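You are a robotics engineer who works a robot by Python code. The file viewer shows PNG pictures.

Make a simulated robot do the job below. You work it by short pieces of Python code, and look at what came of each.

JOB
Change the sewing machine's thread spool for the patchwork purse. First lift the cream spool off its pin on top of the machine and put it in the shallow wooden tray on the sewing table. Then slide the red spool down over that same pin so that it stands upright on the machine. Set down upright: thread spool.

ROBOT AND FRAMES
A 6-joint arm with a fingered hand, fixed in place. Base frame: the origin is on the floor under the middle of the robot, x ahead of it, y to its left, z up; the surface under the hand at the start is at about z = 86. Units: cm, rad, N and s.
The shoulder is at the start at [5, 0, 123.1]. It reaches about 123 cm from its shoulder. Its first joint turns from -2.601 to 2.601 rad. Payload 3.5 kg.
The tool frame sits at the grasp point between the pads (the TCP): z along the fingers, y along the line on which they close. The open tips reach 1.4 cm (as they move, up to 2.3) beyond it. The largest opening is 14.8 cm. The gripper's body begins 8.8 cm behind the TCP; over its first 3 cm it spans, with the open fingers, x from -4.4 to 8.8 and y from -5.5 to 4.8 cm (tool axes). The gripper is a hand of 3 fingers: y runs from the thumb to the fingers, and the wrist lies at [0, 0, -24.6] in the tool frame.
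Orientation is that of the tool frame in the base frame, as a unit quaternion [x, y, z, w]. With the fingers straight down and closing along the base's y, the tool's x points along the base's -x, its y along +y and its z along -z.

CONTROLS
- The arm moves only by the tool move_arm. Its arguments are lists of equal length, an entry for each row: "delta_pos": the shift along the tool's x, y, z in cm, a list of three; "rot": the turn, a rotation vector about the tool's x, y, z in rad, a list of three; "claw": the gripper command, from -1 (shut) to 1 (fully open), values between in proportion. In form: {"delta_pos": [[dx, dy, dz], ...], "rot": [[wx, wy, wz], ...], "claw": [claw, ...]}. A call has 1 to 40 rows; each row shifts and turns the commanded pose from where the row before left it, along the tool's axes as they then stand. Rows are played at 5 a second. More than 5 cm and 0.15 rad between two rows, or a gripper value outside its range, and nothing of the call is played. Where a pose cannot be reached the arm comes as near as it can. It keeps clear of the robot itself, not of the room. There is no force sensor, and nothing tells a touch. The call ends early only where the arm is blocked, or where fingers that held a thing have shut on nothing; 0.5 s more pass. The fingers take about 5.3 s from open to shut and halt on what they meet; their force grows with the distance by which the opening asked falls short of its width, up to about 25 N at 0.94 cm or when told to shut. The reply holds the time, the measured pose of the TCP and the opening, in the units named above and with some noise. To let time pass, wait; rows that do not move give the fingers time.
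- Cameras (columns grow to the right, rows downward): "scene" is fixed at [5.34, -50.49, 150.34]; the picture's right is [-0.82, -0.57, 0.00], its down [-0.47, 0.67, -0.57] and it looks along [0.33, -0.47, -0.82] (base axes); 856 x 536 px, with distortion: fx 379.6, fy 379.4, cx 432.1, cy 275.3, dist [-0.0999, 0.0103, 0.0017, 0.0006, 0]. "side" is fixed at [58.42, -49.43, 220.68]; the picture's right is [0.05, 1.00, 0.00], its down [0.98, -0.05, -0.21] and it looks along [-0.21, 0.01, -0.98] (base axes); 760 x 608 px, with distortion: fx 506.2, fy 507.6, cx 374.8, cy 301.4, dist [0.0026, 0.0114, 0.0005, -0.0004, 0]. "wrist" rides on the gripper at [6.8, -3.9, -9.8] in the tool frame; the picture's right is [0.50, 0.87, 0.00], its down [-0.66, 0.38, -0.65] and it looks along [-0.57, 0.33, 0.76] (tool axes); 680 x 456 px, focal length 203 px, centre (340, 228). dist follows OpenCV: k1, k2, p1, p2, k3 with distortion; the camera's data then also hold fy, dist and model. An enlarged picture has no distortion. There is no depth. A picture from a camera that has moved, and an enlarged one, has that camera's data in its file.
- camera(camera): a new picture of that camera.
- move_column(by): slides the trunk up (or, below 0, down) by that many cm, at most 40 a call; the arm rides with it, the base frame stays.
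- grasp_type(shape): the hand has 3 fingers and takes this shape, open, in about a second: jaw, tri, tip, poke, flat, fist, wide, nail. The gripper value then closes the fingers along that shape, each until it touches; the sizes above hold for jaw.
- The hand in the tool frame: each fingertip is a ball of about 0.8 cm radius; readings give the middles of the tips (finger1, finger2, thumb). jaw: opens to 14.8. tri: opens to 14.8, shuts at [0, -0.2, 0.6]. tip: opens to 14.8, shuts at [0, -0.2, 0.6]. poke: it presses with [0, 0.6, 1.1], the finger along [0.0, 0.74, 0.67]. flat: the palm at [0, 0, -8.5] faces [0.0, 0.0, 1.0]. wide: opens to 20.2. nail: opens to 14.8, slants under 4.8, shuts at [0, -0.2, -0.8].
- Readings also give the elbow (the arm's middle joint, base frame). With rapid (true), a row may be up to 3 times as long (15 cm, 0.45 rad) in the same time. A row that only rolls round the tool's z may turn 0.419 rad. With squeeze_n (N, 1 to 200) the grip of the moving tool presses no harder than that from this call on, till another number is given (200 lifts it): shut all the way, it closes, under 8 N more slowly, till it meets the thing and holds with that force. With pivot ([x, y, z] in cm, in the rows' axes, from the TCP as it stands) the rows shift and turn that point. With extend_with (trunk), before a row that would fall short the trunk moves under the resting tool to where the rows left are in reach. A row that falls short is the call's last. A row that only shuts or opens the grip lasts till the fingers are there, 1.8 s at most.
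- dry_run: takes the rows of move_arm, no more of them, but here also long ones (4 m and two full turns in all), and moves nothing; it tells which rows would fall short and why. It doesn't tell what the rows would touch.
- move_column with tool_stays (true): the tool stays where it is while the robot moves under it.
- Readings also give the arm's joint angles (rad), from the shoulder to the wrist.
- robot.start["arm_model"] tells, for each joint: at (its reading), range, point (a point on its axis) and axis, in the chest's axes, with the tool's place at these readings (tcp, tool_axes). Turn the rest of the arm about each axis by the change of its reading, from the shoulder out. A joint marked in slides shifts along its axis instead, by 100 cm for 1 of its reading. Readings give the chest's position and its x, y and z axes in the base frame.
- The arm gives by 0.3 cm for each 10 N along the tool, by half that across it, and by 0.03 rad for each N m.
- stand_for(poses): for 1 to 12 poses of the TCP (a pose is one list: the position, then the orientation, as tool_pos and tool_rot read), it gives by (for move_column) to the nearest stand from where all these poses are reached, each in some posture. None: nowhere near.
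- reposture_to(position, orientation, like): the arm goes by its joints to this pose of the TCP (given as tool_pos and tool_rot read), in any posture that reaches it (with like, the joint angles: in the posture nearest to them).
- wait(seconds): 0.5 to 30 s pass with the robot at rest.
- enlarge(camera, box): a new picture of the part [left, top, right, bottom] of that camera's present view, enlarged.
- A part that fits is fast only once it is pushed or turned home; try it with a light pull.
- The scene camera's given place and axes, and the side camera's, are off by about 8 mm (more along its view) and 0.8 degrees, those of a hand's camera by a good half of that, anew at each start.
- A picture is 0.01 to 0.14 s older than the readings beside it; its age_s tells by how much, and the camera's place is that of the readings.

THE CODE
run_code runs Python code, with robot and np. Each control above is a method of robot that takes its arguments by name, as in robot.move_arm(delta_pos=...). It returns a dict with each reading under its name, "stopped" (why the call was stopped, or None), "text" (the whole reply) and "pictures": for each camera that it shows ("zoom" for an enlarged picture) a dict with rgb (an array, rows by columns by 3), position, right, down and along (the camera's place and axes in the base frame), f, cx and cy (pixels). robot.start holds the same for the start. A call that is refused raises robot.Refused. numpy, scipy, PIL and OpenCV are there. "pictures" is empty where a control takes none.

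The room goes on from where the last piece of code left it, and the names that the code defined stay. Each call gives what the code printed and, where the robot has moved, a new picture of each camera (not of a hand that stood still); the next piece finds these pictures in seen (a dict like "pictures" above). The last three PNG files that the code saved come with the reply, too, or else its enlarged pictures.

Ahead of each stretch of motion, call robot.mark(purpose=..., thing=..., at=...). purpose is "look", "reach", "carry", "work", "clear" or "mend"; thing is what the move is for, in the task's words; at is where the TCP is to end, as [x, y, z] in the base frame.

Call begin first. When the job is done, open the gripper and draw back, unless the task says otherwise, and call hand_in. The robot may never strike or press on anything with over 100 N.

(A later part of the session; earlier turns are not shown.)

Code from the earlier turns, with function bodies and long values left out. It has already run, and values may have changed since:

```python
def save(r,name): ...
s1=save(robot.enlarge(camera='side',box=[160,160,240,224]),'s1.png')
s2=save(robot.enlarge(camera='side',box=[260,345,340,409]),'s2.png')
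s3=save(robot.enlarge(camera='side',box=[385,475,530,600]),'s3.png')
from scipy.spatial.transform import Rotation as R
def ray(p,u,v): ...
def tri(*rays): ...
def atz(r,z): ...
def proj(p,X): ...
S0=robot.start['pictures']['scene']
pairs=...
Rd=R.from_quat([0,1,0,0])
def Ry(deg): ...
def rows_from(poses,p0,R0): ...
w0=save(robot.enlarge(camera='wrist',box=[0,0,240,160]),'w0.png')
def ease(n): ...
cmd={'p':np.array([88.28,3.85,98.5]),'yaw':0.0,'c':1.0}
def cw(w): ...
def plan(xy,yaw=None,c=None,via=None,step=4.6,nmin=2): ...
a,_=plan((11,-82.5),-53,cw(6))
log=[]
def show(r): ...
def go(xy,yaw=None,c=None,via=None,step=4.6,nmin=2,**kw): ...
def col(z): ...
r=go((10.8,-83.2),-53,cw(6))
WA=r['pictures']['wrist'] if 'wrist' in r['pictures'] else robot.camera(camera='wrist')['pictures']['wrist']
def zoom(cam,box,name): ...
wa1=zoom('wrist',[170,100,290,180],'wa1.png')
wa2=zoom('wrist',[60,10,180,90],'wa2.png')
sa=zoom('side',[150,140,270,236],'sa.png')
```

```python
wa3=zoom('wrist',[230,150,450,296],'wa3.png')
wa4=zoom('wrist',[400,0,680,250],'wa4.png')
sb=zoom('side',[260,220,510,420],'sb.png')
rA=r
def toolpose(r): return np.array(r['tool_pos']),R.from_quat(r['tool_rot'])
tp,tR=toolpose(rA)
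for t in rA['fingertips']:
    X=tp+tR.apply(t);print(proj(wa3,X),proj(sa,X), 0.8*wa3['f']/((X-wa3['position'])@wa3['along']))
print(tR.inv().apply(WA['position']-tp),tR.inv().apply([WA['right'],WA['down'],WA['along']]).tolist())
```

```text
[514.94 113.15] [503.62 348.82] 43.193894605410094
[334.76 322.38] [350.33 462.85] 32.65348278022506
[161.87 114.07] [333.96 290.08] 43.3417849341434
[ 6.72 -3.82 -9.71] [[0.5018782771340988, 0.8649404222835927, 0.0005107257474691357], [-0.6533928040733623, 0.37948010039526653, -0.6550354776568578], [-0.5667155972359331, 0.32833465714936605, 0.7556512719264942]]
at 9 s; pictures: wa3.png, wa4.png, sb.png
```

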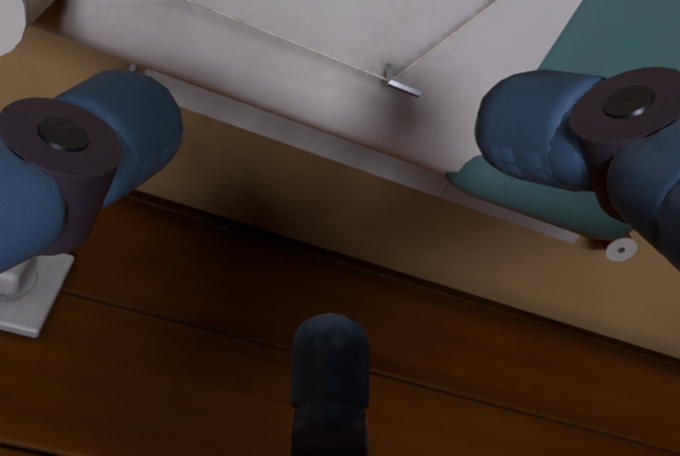

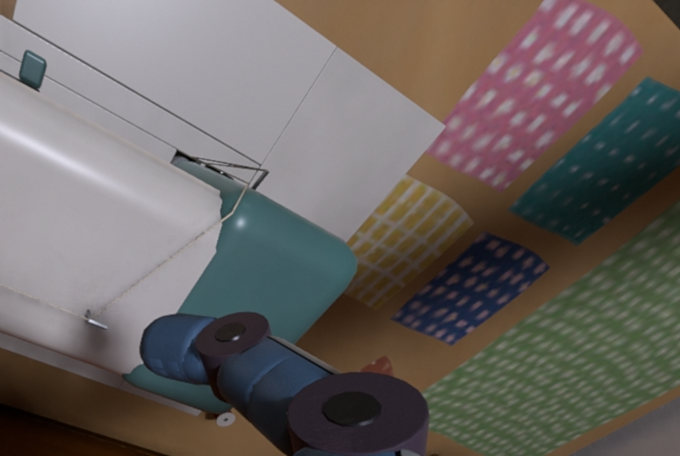

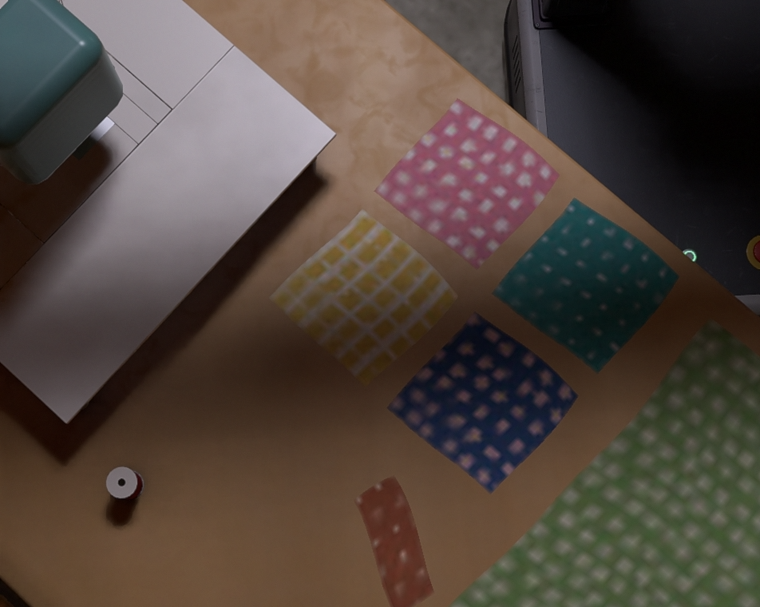

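```python
from scipy.optimize import least_squares
W0=robot.start['pictures']['wrist']
s5=dict(sa); # placeholder, not used
# camera nominal in tool frame
Ct=np.array([6.77,-3.91,-9.75]); 
_r=np.array([0.5,0.8660,0]);_a=np.array([-0.5669,0.3273,0.7559]);_a/=np.linalg.norm(_a);_d=np.cross(_a,_r)
At=np.array([_r,_d,_a])
poses={'0':(np.array([88.26,3.87,98.48]),Rd),'A':(np.array([10.62,-83.09,115.55]),R.from_matrix(np.array([WA['right'],WA['down'],WA['along']]).T@At))}
print(WA['position']-poses['A'][1].apply(Ct), poses['A'][1].as_quat().tolist())
obs=[] # name, cam, pose, pic,u,v,sigma px
for k,(a,b) in pairs.items():
    if k in('tablecorner','lamp top','ext3'):continue
    sg=0.8 if 'dist' in a[0] else (4 if k.startswith('tray') or 'base' in k else 2)
    obs.append((k,'scene',None,*a,sg));obs.append((k,'side',None,*b,sg))
obs+=[('pin top','wrist','A',wa1,260,286,2),('cream top','wrist','A',wa1,270,280,4),('winder top','wrist','A',wa2,240,209,2),('winder base','wrist','A',wa2,337,213,4),
('red top','wrist','A',wa3,621,250,1.5),('ext corner','wrist','A',wa3,575,243,2),('ext2','wrist','A',wa4,445,126,1.5),('ext2','side',None,sb,336,134,1.5),
('seam','wrist','A',wa4,336,47,1.5),('seam','side',None,sb,233,46,1.5),('seam','scene',None,S0,438.5,468,0.8),
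('bl1','wrist','A',wa4,483,233,2),('bl1','side',None,sb,476,313,2),('bl1','scene',None,S0,251,488,1),
('bl2','wrist','A',wa4,549,268,2),('bl2','side',None,sb,578,396,2),('bl2','scene',None,S0,184,500,1),
('bl3','wrist','A',wa4,449,345,2),('bl3','side',None,sb,491,492,2),('bl3','scene',None,S0,193,430,1),
('bl4','wrist','A',wa4,391,319,2),('bl4','side',None,sb,388,408,2),('bl4','scene',None,S0,256.5,419,1),
('te1','wrist','A',wa4,510,209,2),('te1','side',None,sb,493,293,2),('te1','scene',None,S0,252,504,1),
('te2','wrist','A',wa4,646,77,2),('te2','side',None,sb,574,198,2),
('bob3','wrist','0',w0,209,113,2),('trayC','wrist','0',w0,395,219,5),('trayD','wrist','0',w0,130,261,5),
('gr','wrist','0',w0,446,62,4),('gr','side',None,s3,597,234,4),('gr','scene',None,S0,33,387,1.5),
('guide','wrist','A',wa3,391,81,2),('guide','side',None,s1,690,587,3)]
tipobs=[('A',rA['fingertips'][0],'wrist',wa3,528,122,4),('A',rA['fingertips'][1],'wrist',wa3,330,351,4),('A',rA['fingertips'][2],'wrist',wa3,130,121,4),
('A',rA['fingertips'][0],'side',sa,532,355,4),('A',rA['fingertips'][1],'side',sa,376,476,4)]
level=[['bl1','bl2','bl3','bl4','te1','te2','gr'],['ext2','seam','ext corner'],['bob1','bob2','bob3'],['trayA','trayB','trayC','trayD']]
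vert=[('pin top','cream base disc'),('winder top','winder base')]
def BA(verbose=True):
    global CAL,PT
    names=sorted({o[0] for o in obs});pk=list(poses)
    X0=np.array([tri(*[ray(o[3],o[4],o[5]) for o in obs if o[0]==n])[0] for n in names])
    def unpack(x):
        c={'scene':x[0:6],'side':x[6:12],'wrist':x[12:18],'tip':x[18:20]}
        for i,k in enumerate(pk):c['P'+k]=x[20+6*i:26+6*i]
        return c,dict(zip(names,x[20+6*len(pk):].reshape(-1,3)))
    def f(x,det=False):
        c,P=unpack(x);res=[];lab=[]
        for n,cam,k,p,u,v,s in obs:
            res+=list((proj(fixcam(p,cam,k,c),P[n])-[u,v])/s);lab.append((n,cam,k))
        for k,t,cam,p,u,v,s in tipobs:
            t=np.array(t,float);t=t+np.r_[t[:2]/np.linalg.norm(t[:2])*c['tip'][0],c['tip'][1]]
            tp,tR=fixpose(k,c)
            res+=list((proj(fixcam(p,cam,k,c),tp+tR.apply(t))-[u,v])/s);lab.append(('tip',cam,k))
        if det:return lab,np.array(res).reshape(-1,2)
        for g in level:
            z=np.array([P[n][2] for n in g]);res+=list((z-z.mean())/0.08)
        for a,b in vert:res+=list((P[a]-P[b])[:2]/0.03)
        for k,sp,sr in(('scene',0.7,0.011),('side',0.7,0.011),('wrist',0.4,0.006)):res+=list(c[k][:3]/sp)+list(c[k][3:]/sr)
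        res+=list((c['tip']-[0.12,-0.12])/0.12)
        for k in pk:res+=list(c['P'+k][:3]/0.05)+list(c['P'+k][3:]/0.0015)
        return np.array(res)
    s=least_squares(f,np.r_[np.zeros(20+6*len(pk)),X0.ravel()],x_scale='jac')
    CAL,PT=unpack(s.x);sd=np.sqrt(np.diag(np.linalg.inv(s.jac.T@s.jac)));sc,sP=unpack(sd)
    print('cost',s.cost,len(s.fun)-len(s.x))
    for k in('scene','side','wrist'):print(k,CAL[k][:3],np.degrees(CAL[k][3:]),'sd',sc[k][:3])
    print('tip',CAL['tip'])
    for l,e in zip(*f(s.x,True)):
        if abs(e).max()>2:print('out',l,e)
    if verbose:
        for n in names:print(n,PT[n],sP[n])
def fixpose(k,c):
    tp,tR=poses[k];d=c.get('P'+k,np.zeros(6));return tp+d[:3],R.from_rotvec(d[3:])*tR
def fixcam(p,cam,k=None,c=None):
    c=c or CAL;q={a:b for a,b in p.items()};d=c[cam]
    if cam=='wrist':
        pos=Ct+d[:3];A=R.from_rotvec(d[3:]).apply(At)
        if k is not None:
            tp,tR=fixpose(k,c);pos=tp+tR.apply(pos);A=tR.apply(A)
    else:
        pos=p['position']+d[:3];A=R.from_rotvec(d[3:]).apply([p['right'],p['down'],p['along']])
    q['position']=pos;q['right'],q['down'],q['along']=A;return q
BA()
```

```text
[ 10.68 -83.04 115.53] [0.44585821897683225, 0.8950990427173502, 0.002757468790922008, -0.0007407180014189573]
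cost 22.704366311919383 92
scene [0.15 0.41 0.15] [-0.5   0.39  0.07] sd [0.19 0.28 0.2 ]
side [-0.14 -0.03  0.31] [-0.34  0.05  0.16] sd [0.52 0.47 0.22]
wrist [-0.22  0.31  0.63] [ 0.26  0.34 -0.52] sd [0.09 0.07 0.15]
tip [ 0.18 -0.16]
out ('trayC', 'wrist', '0') [-2.64  1.32]
bl1 [ 34.62 -37.05  76.37] [0.17 0.2  0.28]
bl2 [ 42.94 -27.95  76.36] [0.19 0.21 0.28]
bl3 [ 51.49 -36.85  76.36] [0.19 0.22 0.28]
bl4 [ 43.09 -45.91  76.38] [0.18 0.21 0.28]
blue top [ 87.79 -35.75  81.4 ] [0.21 0.27 0.31]
bob1 [ 88.84 -29.84  77.95] [0.2  0.27 0.28]
bob2 [ 91.97 -27.38  77.95] [0.21 0.28 0.29]
bob3 [ 95.14 -24.92  77.96] [0.18 0.28 0.27]
cream base disc [  5.21 -90.12 105.15] [0.1  0.11 0.21]
cream top [  5.21 -90.13 109.84] [0.1  0.11 0.19]
ext corner [ 43.69 -74.73  83.72] [0.12 0.18 0.21]
ext2 [ 18.28 -49.46  83.74] [0.12 0.16 0.22]
gr [ 89.44 -18.16  76.37] [0.2  0.25 0.28]
guide [ 12.65 -81.92 106.35] [0.1  0.09 0.19]
pin top [  5.21 -90.12 110.08] [0.09 0.11 0.18]
red top [ 49.   -70.37  80.88] [0.13 0.19 0.23]
seam [  9.19 -58.56  83.72] [0.12 0.15 0.22]
te1 [ 32.62 -35.22  76.38] [0.17 0.19 0.28]
te2 [ 23.85 -26.79  76.37] [0.19 0.21 0.28]
trayA [ 84.38 -43.13  78.03] [0.24 0.28 0.3 ]
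trayB [ 77.37 -34.12  78.01] [0.23 0.26 0.3 ]
trayC [ 95.99 -19.51  77.97] [0.23 0.28 0.3 ]
trayD [102.94 -28.71  78.09] [0.24 0.32 0.29]
winder base [ -2.58 -94.4  105.17] [0.12 0.14 0.22]
winder top [ -2.58 -94.4  106.56] [0.12 0.14 0.2 ]
at 9 s; pictures: none, as the robot has not moved
```

```python
robot.mark(purpose='reach',thing='cream spool',at=[5.2,-90.1,108.9])
rB=go((5.3,-90.18),step=3)
WB=rB['pictures']['wrist'] if 'wrist' in rB['pictures'] else robot.camera(camera='wrist')['pictures']['wrist']
def addpose(k,r,W):
    Rr=R.from_matrix(np.array([W['right'],W['down'],W['along']]).T@At)
    p=W['position']-Rr.apply(Ct);print('pose',k,p,r['tool_pos'],np.round(Rr.as_quat(),4).tolist())
    poses[k]=((p+np.array(r['tool_pos']))/2,Rr)
addpose('B',rB,WB)
u=proj(fixcam(WB,'wrist','B'),PT['pin top']);print(u)
wb1=zoom('wrist',[int(u[0]-60),int(u[1]-55),int(u[0]+60),int(u[1]+25)],'wb1.png')
print(proj(fixcam(wb1,'wrist','B'),PT['pin top']))
u=proj(fixcam(WB,'wrist','B'),PT['winder top']);print(u)
wb2=zoom('wrist',[int(u[0]-60),0,int(u[0]+60),80],'wb2.png')
print(proj(fixcam(wb2,'wrist','B'),PT['winder top']))
wb3=zoom('wrist',[230,100,530,300],'wb3.png')
print(proj(fixcam(wb3,'wrist','B'),PT['guide']))
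```

```text
stopped None | cmd [  5.3  -90.18 115.5 ] | pos [4.97, -90.09, 115.5] [0.447, 0.895, 0.003, -0.001] w 5.99 tips [[3.33, 1.89, 0.67], [-3.33, 1.86, 0.66], [0.06, -3.76, 0.62]] q [1.569, 0.0, 0.215, 0.246, 0.002, -1.576, -2.217] t 10.1
pose B [  5.21 -90.16 115.43] [4.97, -90.09, 115.5] [0.446, 0.895, 0.0023, -0.0018]
[337.68 181.76]
[343.88 317.26]
[243.59  90.98]
[343.42 515.56]
[470.84 221.79]
at 10 s; pictures: scene, wrist, side, wb1.png, wb2.png, wb3.png
```

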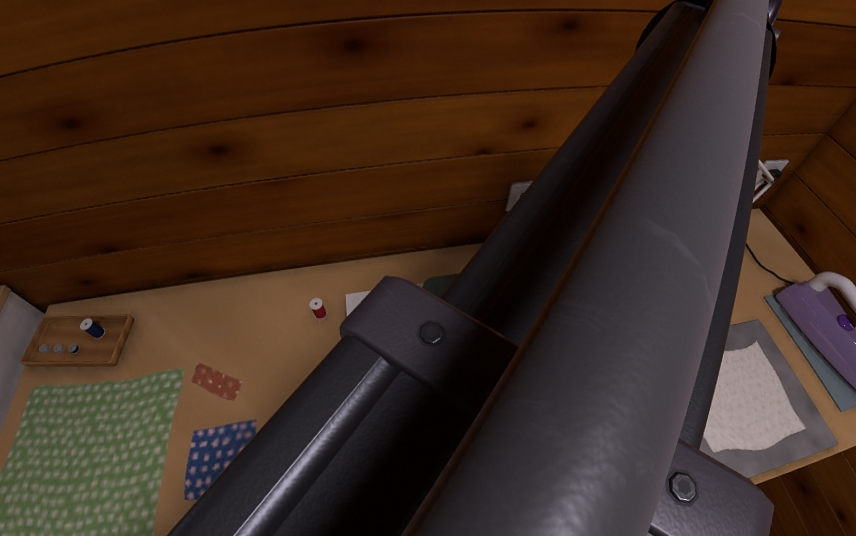

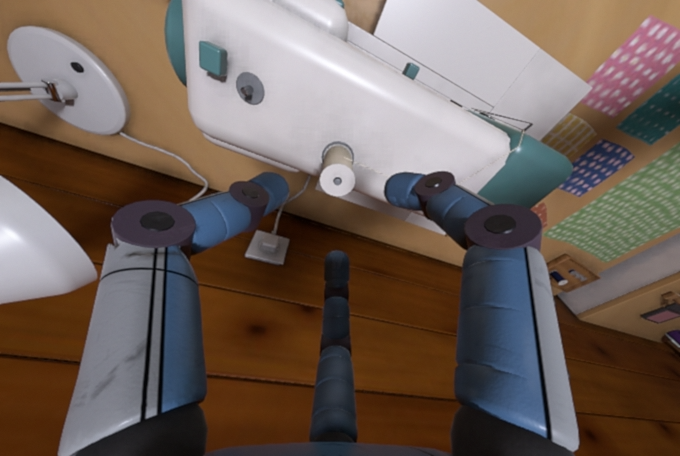

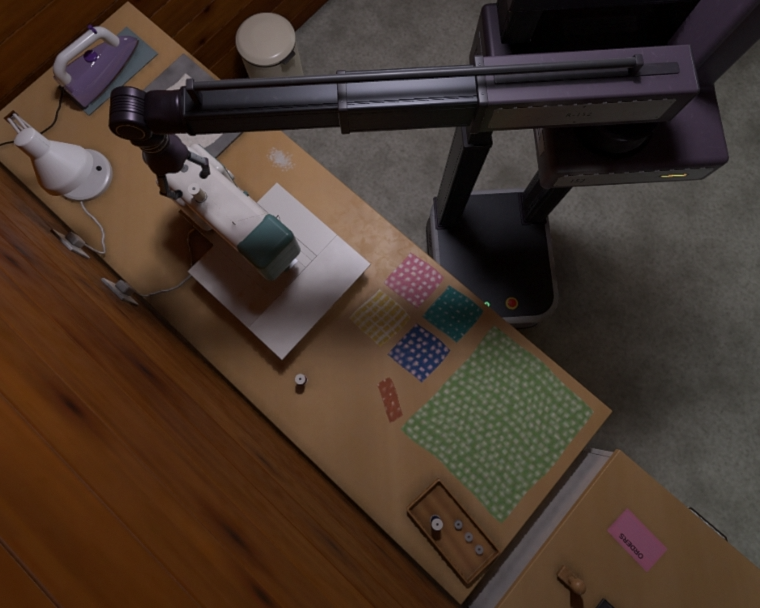

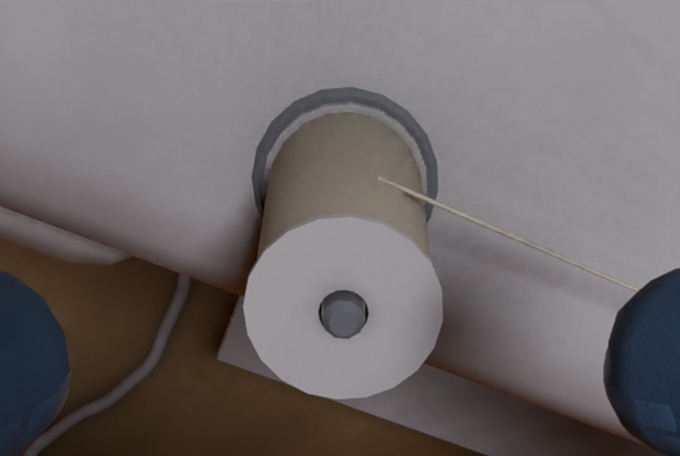

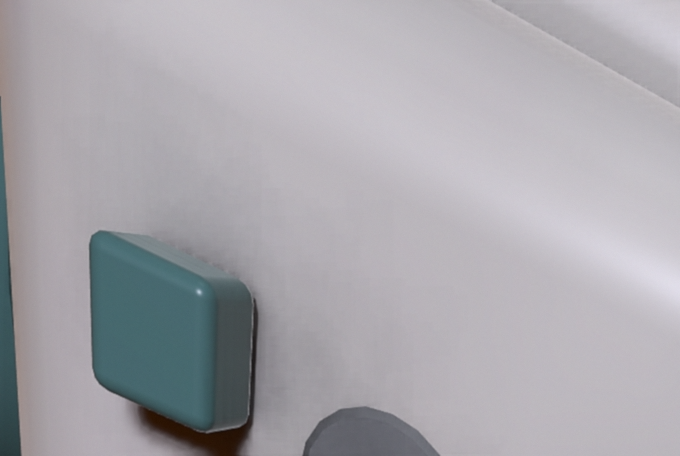

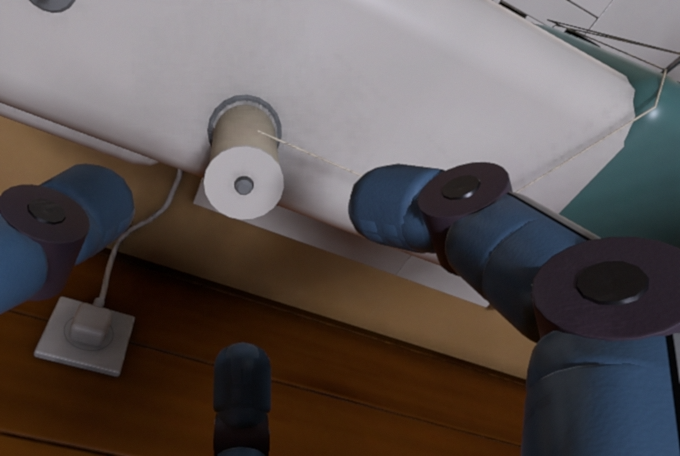

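```python
wb2=zoom('wrist',[190,50,310,130],'wb2.png')
sB=zoom('side',[140,130,260,226],'sB.png')
obs+=[('pin top','wrist','B',wb1,343.5,319,1.5),('cream top','wrist','B',wb1,343.5,313,3),('ext2','wrist','B',WB,590,89,0.8)]
BA(False);print(PT['pin top'],PT['cream top'],PT['cream base disc'],fixpose('B',CAL)[0])
q=fixcam(wb1,'wrist','B')
for n,a,b,z in(('flange',(244,308),(443,308),PT['cream top'][2]),('hole',(319,313),(368.5,313),PT['cream top'][2]),('pin',(322,313),(365,313),PT['cream top'][2]+.1),('disc',(252,178),(438,178),PT['cream base disc'][2])):
    print(n,np.linalg.norm(atz(ray(q,*a),z)-atz(ray(q,*b),z)))
q=fixcam(s2,'side');print('red',np.linalg.norm(atz(ray(q,332,322),80.9)-atz(ray(q,429,322),80.9)),np.linalg.norm(atz(ray(q,368,322),80.9)-atz(ray(q,392.5,322),80.9)))
```

```text
cost 24.790811957954773 98
scene [0.16 0.33 0.15] [-0.45  0.4   0.1 ] sd [0.18 0.27 0.2 ]
side [-0.2  -0.05  0.31] [-0.33  0.03  0.19] sd [0.49 0.47 0.21]
wrist [-0.25  0.29  0.64] [ 0.21  0.43 -0.59] sd [0.08 0.07 0.15]
tip [ 0.18 -0.16]
out ('trayC', 'wrist', '0') [-2.59  1.35]
[  5.24 -90.12 110.07] [  5.24 -90.12 109.85] [  5.23 -90.12 105.14] [  5.07 -90.11 115.48]
flange 2.7871622470663686
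hole 0.6954176842379584
pin 0.6000107535432478
disc 3.182344425855045
red 2.8004366174329736 0.707327188995216
at 10 s; pictures: wb2.png, sB.png
```

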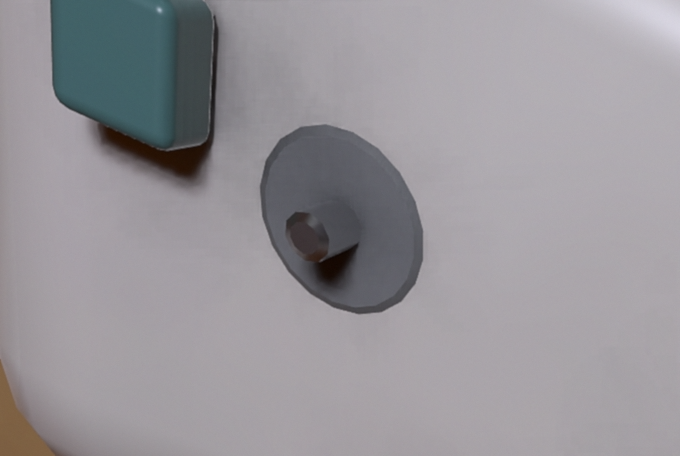

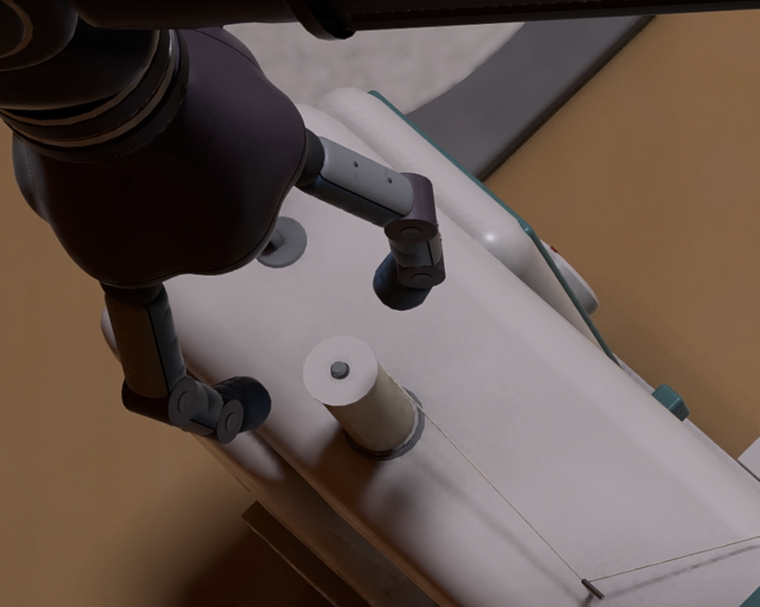

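```python
obs+=[('winder top','wrist','B',wb2,304.5,238,1.5),('guide','side',None,sB,587,581,2),('pin top','side',None,sB,339,368,1)]
rC=col(108.95)
WC=robot.camera(camera='wrist')['pictures']['wrist'];addpose('C',rC,WC)
wc1=zoom('wrist',[240,170,435,300],'wc1.png')
print(proj(fixcam(wc1,'wrist','C'),PT['pin top']))
u=proj(fixcam(WC,'wrist','C'),PT['winder top']);print(u)
wc2=zoom('wrist',[int(u[0]-60),int(u[1]-40),int(u[0]+60),int(u[1]+40)],'wc2.png')
print(proj(fixcam(wc2,'wrist','C'),PT['winder top']))
sC=zoom('side',[140,130,260,226],'sC.png')
```

```text
stopped None | cmd [  5.3  -90.18 108.95] | pos [5.25, -90.08, 108.99] [0.447, 0.895, 0.003, -0.001] w 5.99 tips [[3.33, 1.89, 0.67], [-3.33, 1.86, 0.66], [0.06, -3.76, 0.62]] q [1.569, 0.0, 0.215, 0.246, 0.0, -1.574, -2.217] t 11.4
pose C [  5.19 -90.06 109.01] [5.25, -90.08, 108.99] [0.4452, 0.8954, 0.0021, -0.0008]
[333.29 234.77]
[194.62 105.94]
[343.5  233.35]
at 11 s; pictures: scene, wrist, side, wc1.png, wc2.png, sC.png
```

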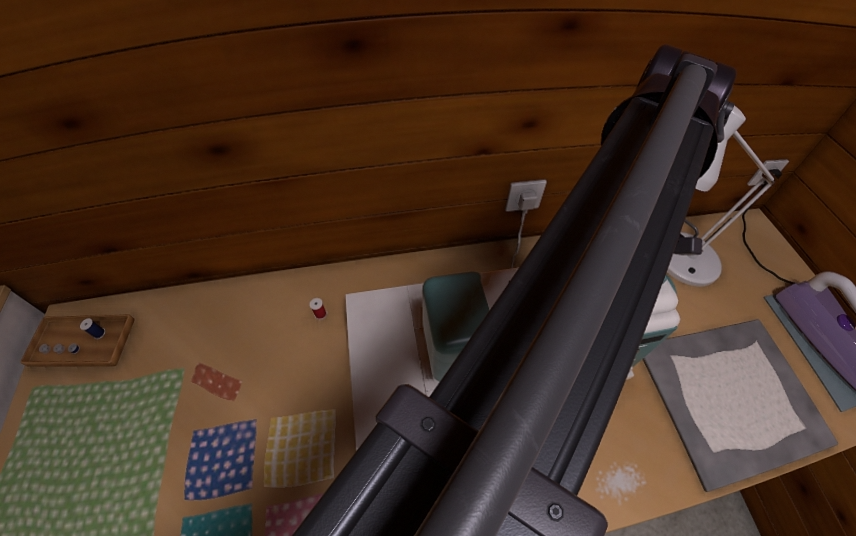

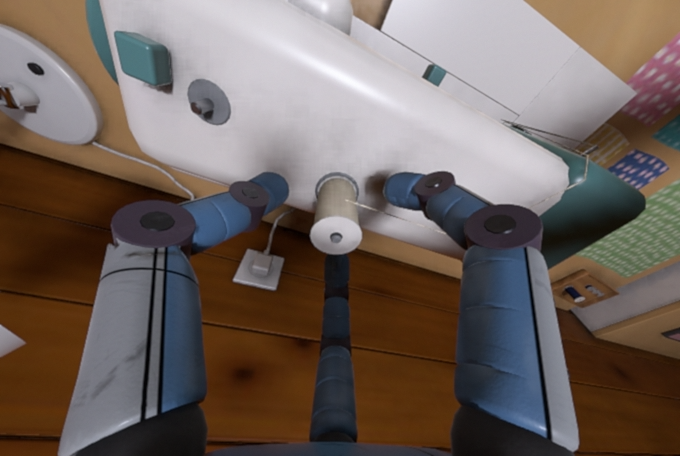

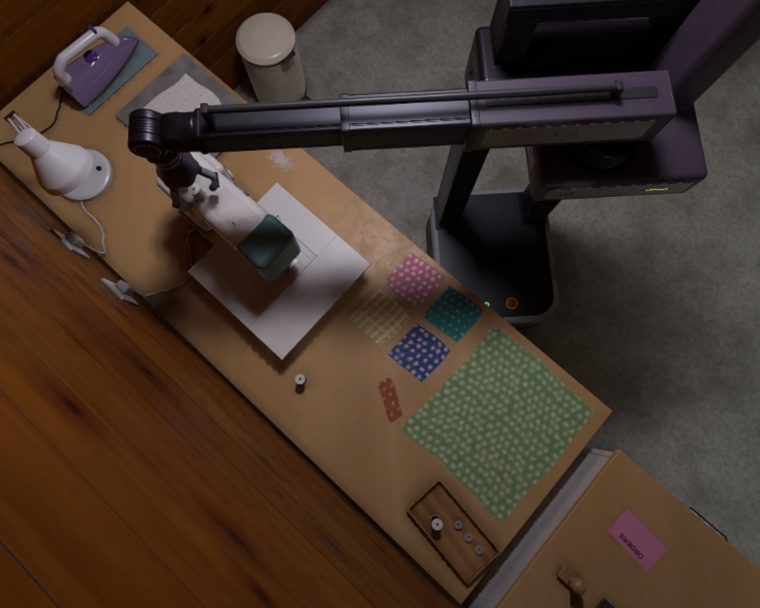

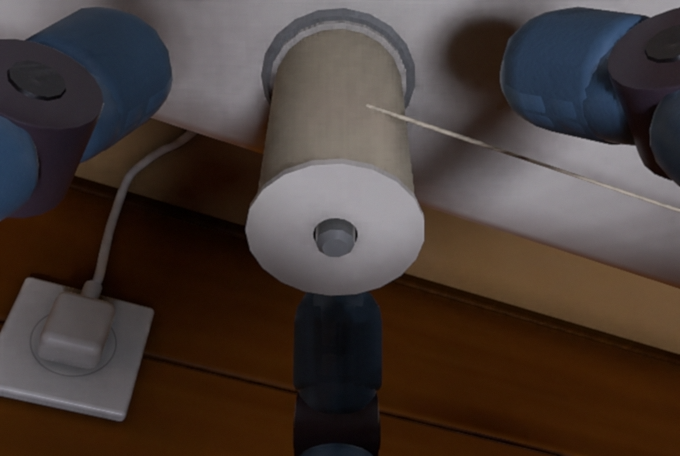

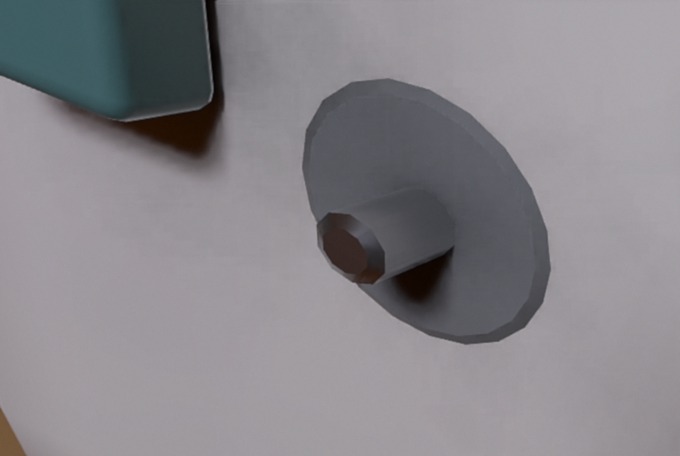

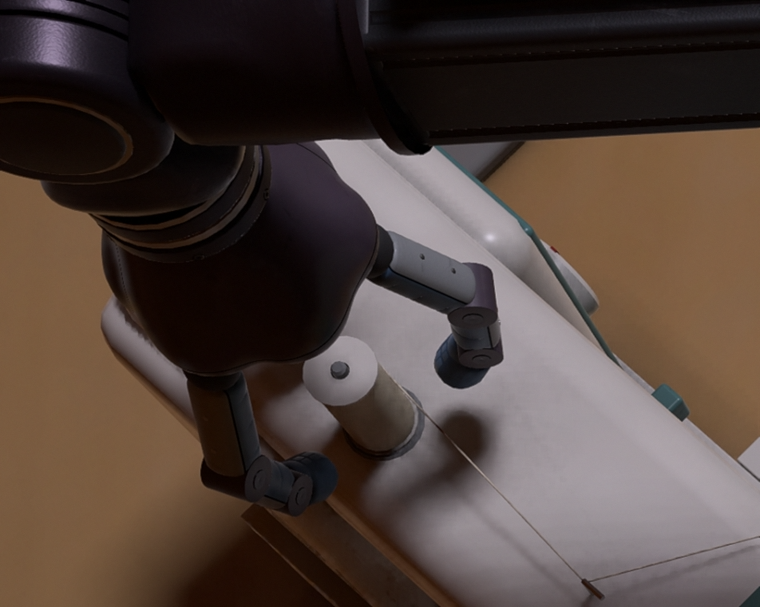

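```python
obs+=[('pin top','wrist','C',wc1,335,244,1.5),('cream top','wrist','C',wc1,335.5,235,2),('winder top','wrist','C',wc2,344,252,1.5)]
BA(False);print(PT['pin top'],PT['cream top'],PT['cream base disc'],fixpose('C',CAL)[0])
def grip(c,n=1,**kw):
    r=robot.move_arm(delta_pos=[[0,0,0]]*n,rot=[[0,0,0]]*n,claw=[c]*n,**kw);cmd['c']=c;show(r);return r
rD=grip(-1,squeeze_n=8)
wd1=zoom('wrist',[240,170,435,300],'wd1.png')
sD=zoom('side',[140,130,260,226],'sD.png')
```

```text
cost 27.615510867945954 110
scene [0.16 0.27 0.11] [-0.47  0.38  0.15] sd [0.18 0.26 0.2 ]
side [-0.44  0.01  0.33] [-0.37 -0.09  0.21] sd [0.47 0.45 0.21]
wrist [-0.26  0.3   0.67] [ 0.2   0.36 -0.61] sd [0.08 0.06 0.14]
tip [ 0.17 -0.17]
out ('trayC', 'wrist', '0') [-2.61  1.32]
[  5.29 -90.12 110.11] [  5.29 -90.12 109.91] [  5.28 -90.12 105.2 ] [  5.16 -90.05 108.96]
stopped None | cmd [  5.3  -90.18 108.95] | pos [5.26, -90.09, 108.99] [0.447, 0.895, 0.003, -0.001] w 2.23 tips [[1.7, 0.9, 0.64], [-1.69, 1.03, 0.6], [0.02, -1.87, 0.6]] q [1.569, 0.0, 0.215, 0.246, 0.0, -1.574, -2.217] t 13.4
at 13 s; pictures: scene, wrist, side, wd1.png, sD.png
```

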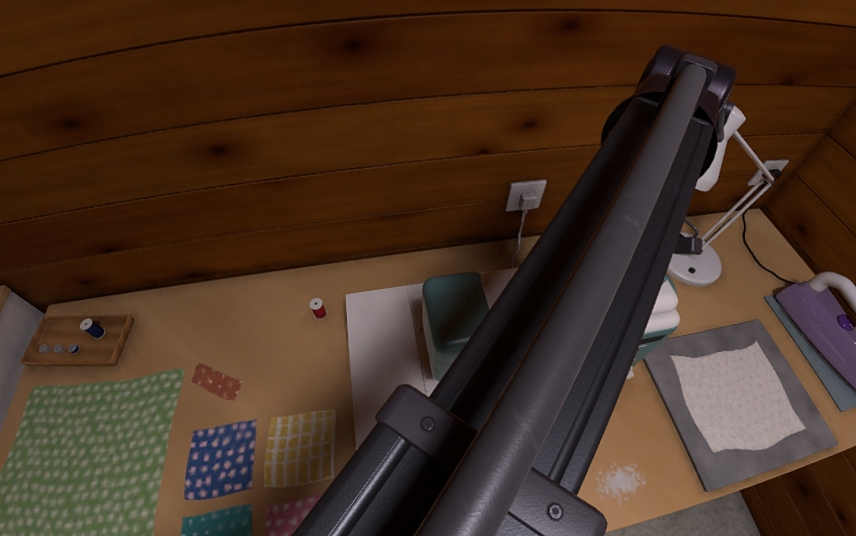

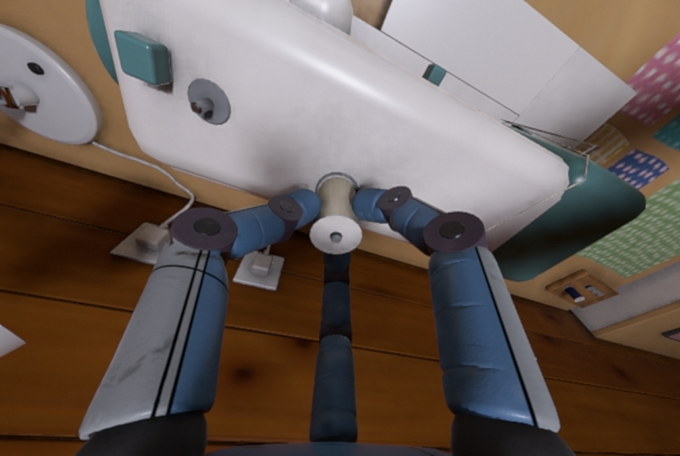

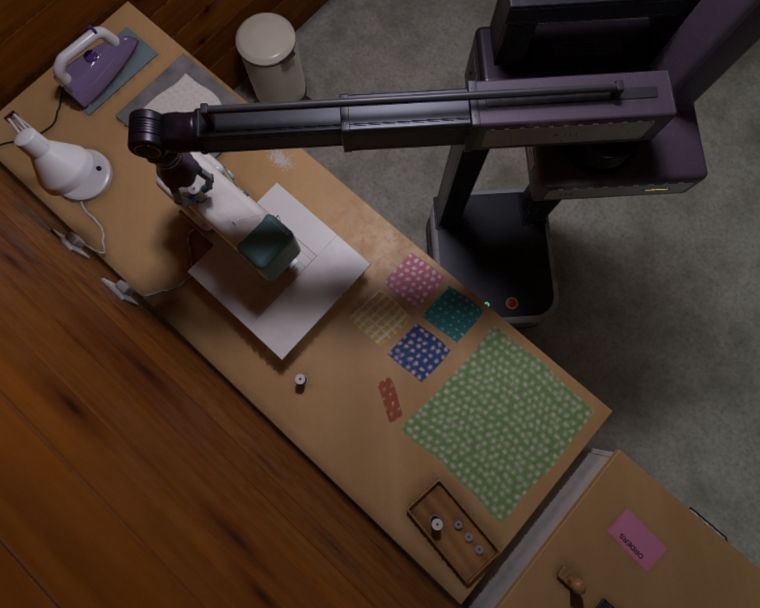

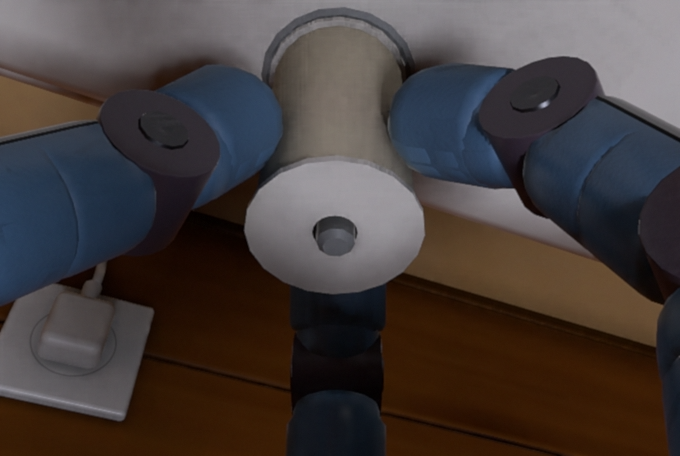

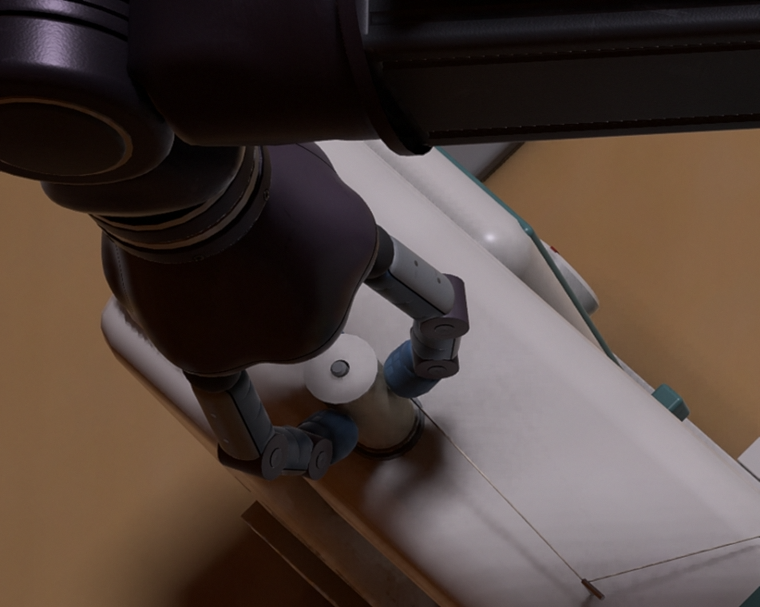

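```python
robot.mark(purpose='carry',thing='cream spool',at=[5.3,-90.1,116.5])
rE=col(116.5)
WE=robot.camera(camera='wrist')['pictures']['wrist'];addpose('E',rE,WE)
we1=zoom('wrist',[240,170,435,300],'we1.png')
we2=zoom('wrist',[277,126,397,206],'we2.png')
sE=zoom('side',[140,130,260,226],'sE.png')
```

```text
stopped None | cmd [  5.3  -90.18 116.5 ] | pos [5.17, -90.16, 116.52] [0.447, 0.895, 0.002, -0.002] w 2.28 tips [[1.7, 0.9, 0.64], [-1.69, 1.03, 0.6], [0.02, -1.87, 0.6]] q [1.569, 0.0, 0.215, 0.246, 0.0, -1.574, -2.217] t 14.9
pose E [  5.21 -90.11 116.44] [5.17, -90.16, 116.52] [0.4462, 0.8949, 0.0019, -0.0015]
at 15 s; pictures: scene, wrist, side, we1.png, we2.png, sE.png
```

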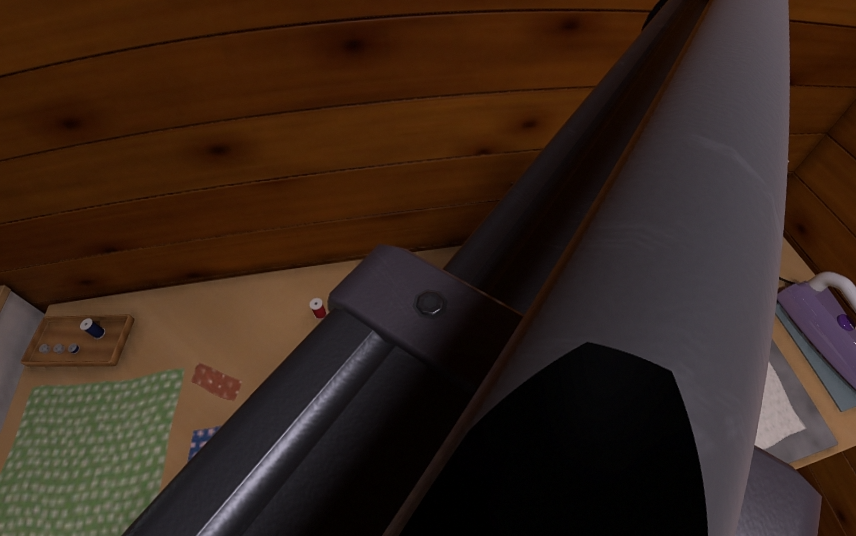

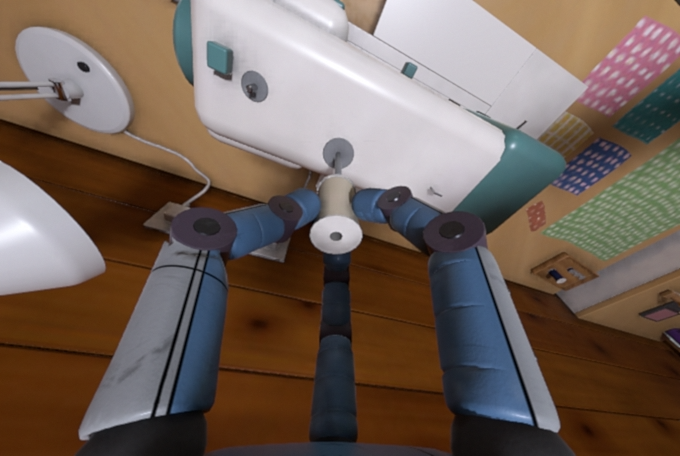

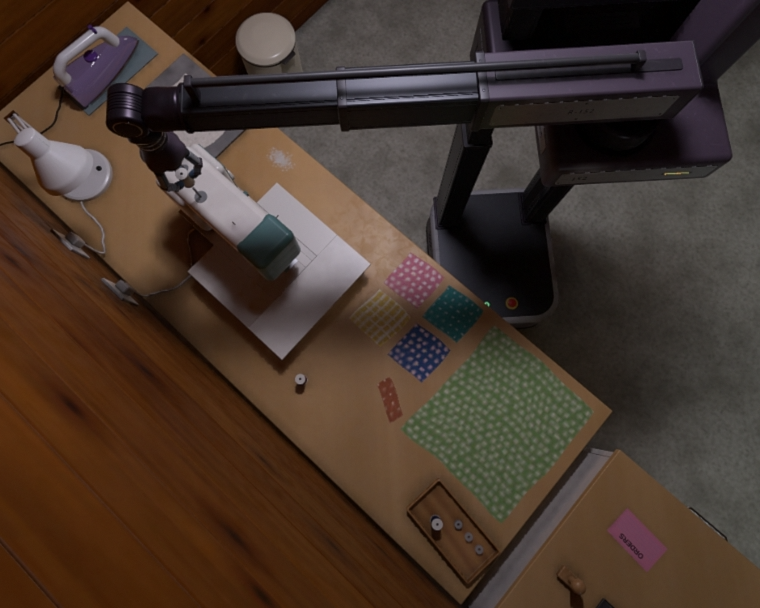

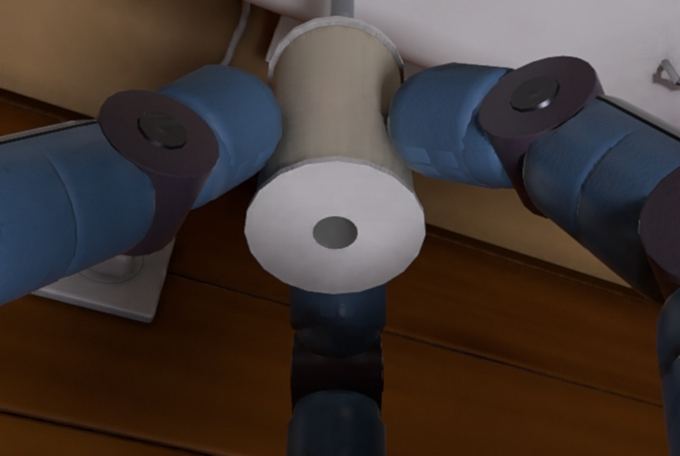

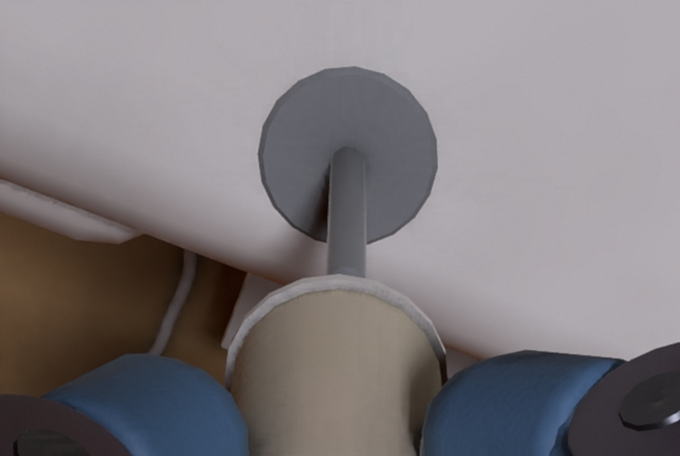

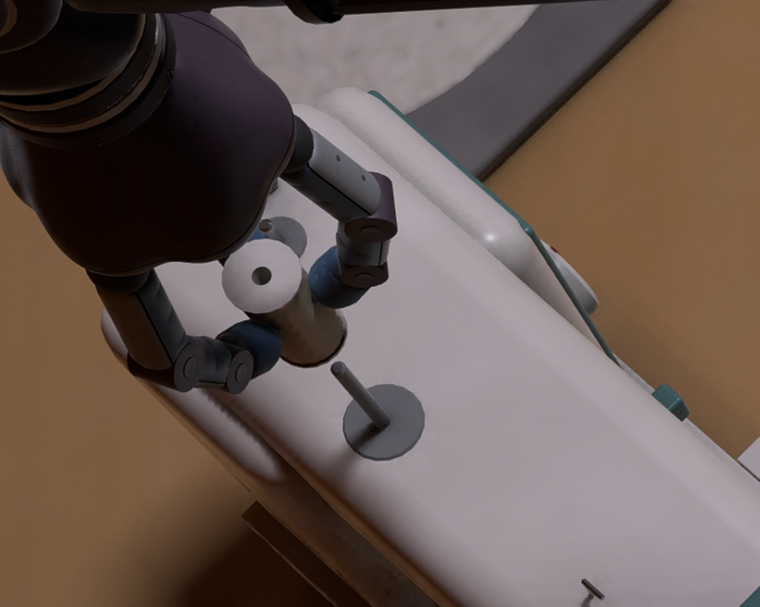

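```python
we3=zoom('wrist',[270,168,405,258],'we3.png')
sE2=zoom('side',[160,160,220,208],'sE2.png')
q=fixcam(WE,'wrist',None)
e=np.array([np.cos(np.radians(30)),np.sin(np.radians(30)),0]);nn=np.array([e[1],-e[0],0])
for n,uv in (('distal',(393,196)),('middle',(452,229))):
    o,d=ray(q,*uv);t=(1.05-o@nn)/(d@nn);X=o+t*d;print(n,X@e,X[2])
BA(True)
B_,C_,A_=PT['trayB'][:2],PT['trayC'][:2],PT['trayA'][:2]
eu=(C_-B_)/np.linalg.norm(C_-B_);ev=np.array([eu[1],-eu[0]])
for n in ('trayA','trayC','trayD','blue top','bob1','bob2','bob3'):print(n,(PT[n][:2]-B_)@eu,(PT[n][:2]-B_)@ev)
```

```text
distal 3.537844303122429 -1.2801543380053708
middle 4.845972450031062 -4.272165235184481
cost 27.615510867920502 110
scene [0.16 0.27 0.11] [-0.47  0.38  0.15] sd [0.18 0.26 0.2 ]
side [-0.44  0.01  0.33] [-0.37 -0.09  0.21] sd [0.47 0.45 0.21]
wrist [-0.26  0.3   0.67] [ 0.2   0.36 -0.61] sd [0.08 0.06 0.14]
tip [ 0.17 -0.17]
out ('trayC', 'wrist', '0') [-2.61  1.32]
bl1 [ 34.65 -37.08  76.31] [0.17 0.19 0.27]
bl2 [ 42.95 -27.97  76.31] [0.18 0.2  0.27]
bl3 [ 51.52 -36.86  76.31] [0.19 0.21 0.27]
bl4 [ 43.12 -45.94  76.33] [0.18 0.2  0.27]
blue top [ 87.84 -35.72  81.35] [0.2  0.25 0.3 ]
bob1 [ 88.9  -29.8   77.89] [0.19 0.25 0.27]
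bob2 [ 92.03 -27.33  77.89] [0.2  0.26 0.27]
bob3 [ 95.2  -24.87  77.9 ] [0.17 0.26 0.25]
cream base disc [  5.28 -90.12 105.2 ] [0.08 0.07 0.19]
cream top [  5.29 -90.12 109.91] [0.07 0.06 0.15]
ext corner [ 43.74 -74.77  83.67] [0.12 0.16 0.2 ]
ext2 [ 18.32 -49.55  83.67] [0.11 0.15 0.21]
gr [ 89.5  -18.11  76.32] [0.19 0.24 0.27]
guide [ 12.69 -81.94 106.36] [0.08 0.08 0.18]
pin top [  5.29 -90.12 110.11] [0.07 0.06 0.15]
red top [ 49.05 -70.4   80.86] [0.12 0.17 0.22]
seam [  9.24 -58.63  83.66] [0.11 0.13 0.21]
te1 [ 32.64 -35.26  76.33] [0.17 0.18 0.27]
te2 [ 23.86 -26.84  76.32] [0.18 0.21 0.27]
trayA [ 84.45 -43.11  77.97] [0.24 0.26 0.28]
trayB [ 77.42 -34.1   77.95] [0.23 0.25 0.28]
trayC [ 96.04 -19.45  77.91] [0.22 0.26 0.28]
trayD [103.01 -28.65  78.03] [0.23 0.3  0.27]
winder base [ -2.46 -94.4  105.24] [0.08 0.09 0.19]
winder top [ -2.46 -94.4  106.63] [0.08 0.09 0.18]
trayA -0.04943870465451616 11.425200411413197
trayC 23.693759287776707 7.012362566308905e-16
trayD 23.487082468706404 11.535891756087828
blue top 7.184316324062736 7.712317127887196
bob1 11.677175236872644 3.7183835551990154
bob2 15.67005545753149 3.710745320464915
bob3 19.686210890327672 3.7357417490742724
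at 15 s; pictures: we3.png, sE2.png
```

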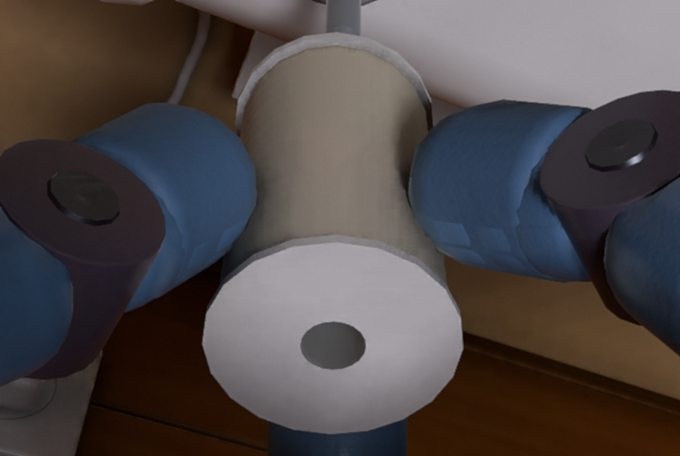

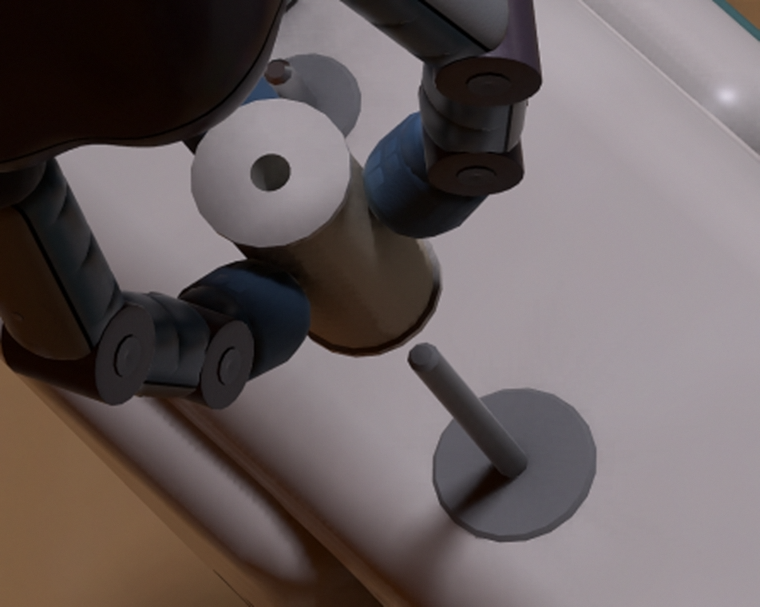

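```python
spot=B_+4.0*eu+3.75*ev;print(spot)
robot.mark(purpose='carry',thing='cream spool',at=[float(spot[0]),float(spot[1]),80.4])
a,_=plan(spot,16);print(robot.dry_run(**a)['text'])
r=go(spot,16)
assert r['stopped'] is None
rF=col(83.0)
WF=robot.camera(camera='wrist')['pictures']['wrist'];addpose('F',rF,WF)
wf1=zoom('wrist',[180,90,495,300],'wf1.png')
zF=zoom('scene',[30,280,150,375],'zF.png')
sF=zoom('side',[385,455,530,580],'sF.png')
```

```text
[ 82.88 -34.58]
every row is in reach
fingertips at the last pose, as now bent (base frame): [[80.9, -34.2, 115.9], [84.2, -33.2, 115.9], [83.3, -36.4, 115.9]]
stopped None | cmd [ 82.88 -34.58 116.5 ] | pos [82.86, -34.59, 116.55] [-0.139, 0.99, 0.003, 0.002] w 2.31 tips [[1.66, 0.91, 0.59], [-1.69, 1.03, 0.6], [0.02, -1.87, 0.6]] q [0.421, 0.0, 0.194, 0.218, 0.005, -1.573, -2.269] t 20.4
stopped None | cmd [ 82.88 -34.58  83.  ] | pos [82.83, -34.58, 83.07] [-0.139, 0.99, 0.003, 0.002] w 2.24 tips [[1.5, 0.99, 0.59], [-1.69, 1.03, 0.6], [0.02, -1.87, 0.6]] q [0.419, 0.0, 0.194, 0.218, 0.007, -1.571, -2.267] t 24.6
pose F [ 82.81 -34.49  83.04] [82.83, -34.58, 83.07] [-0.1378, 0.9905, 0.0018, 0.0012]
at 25 s; pictures: scene, wrist, side, wf1.png, zF.png, sF.png
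```

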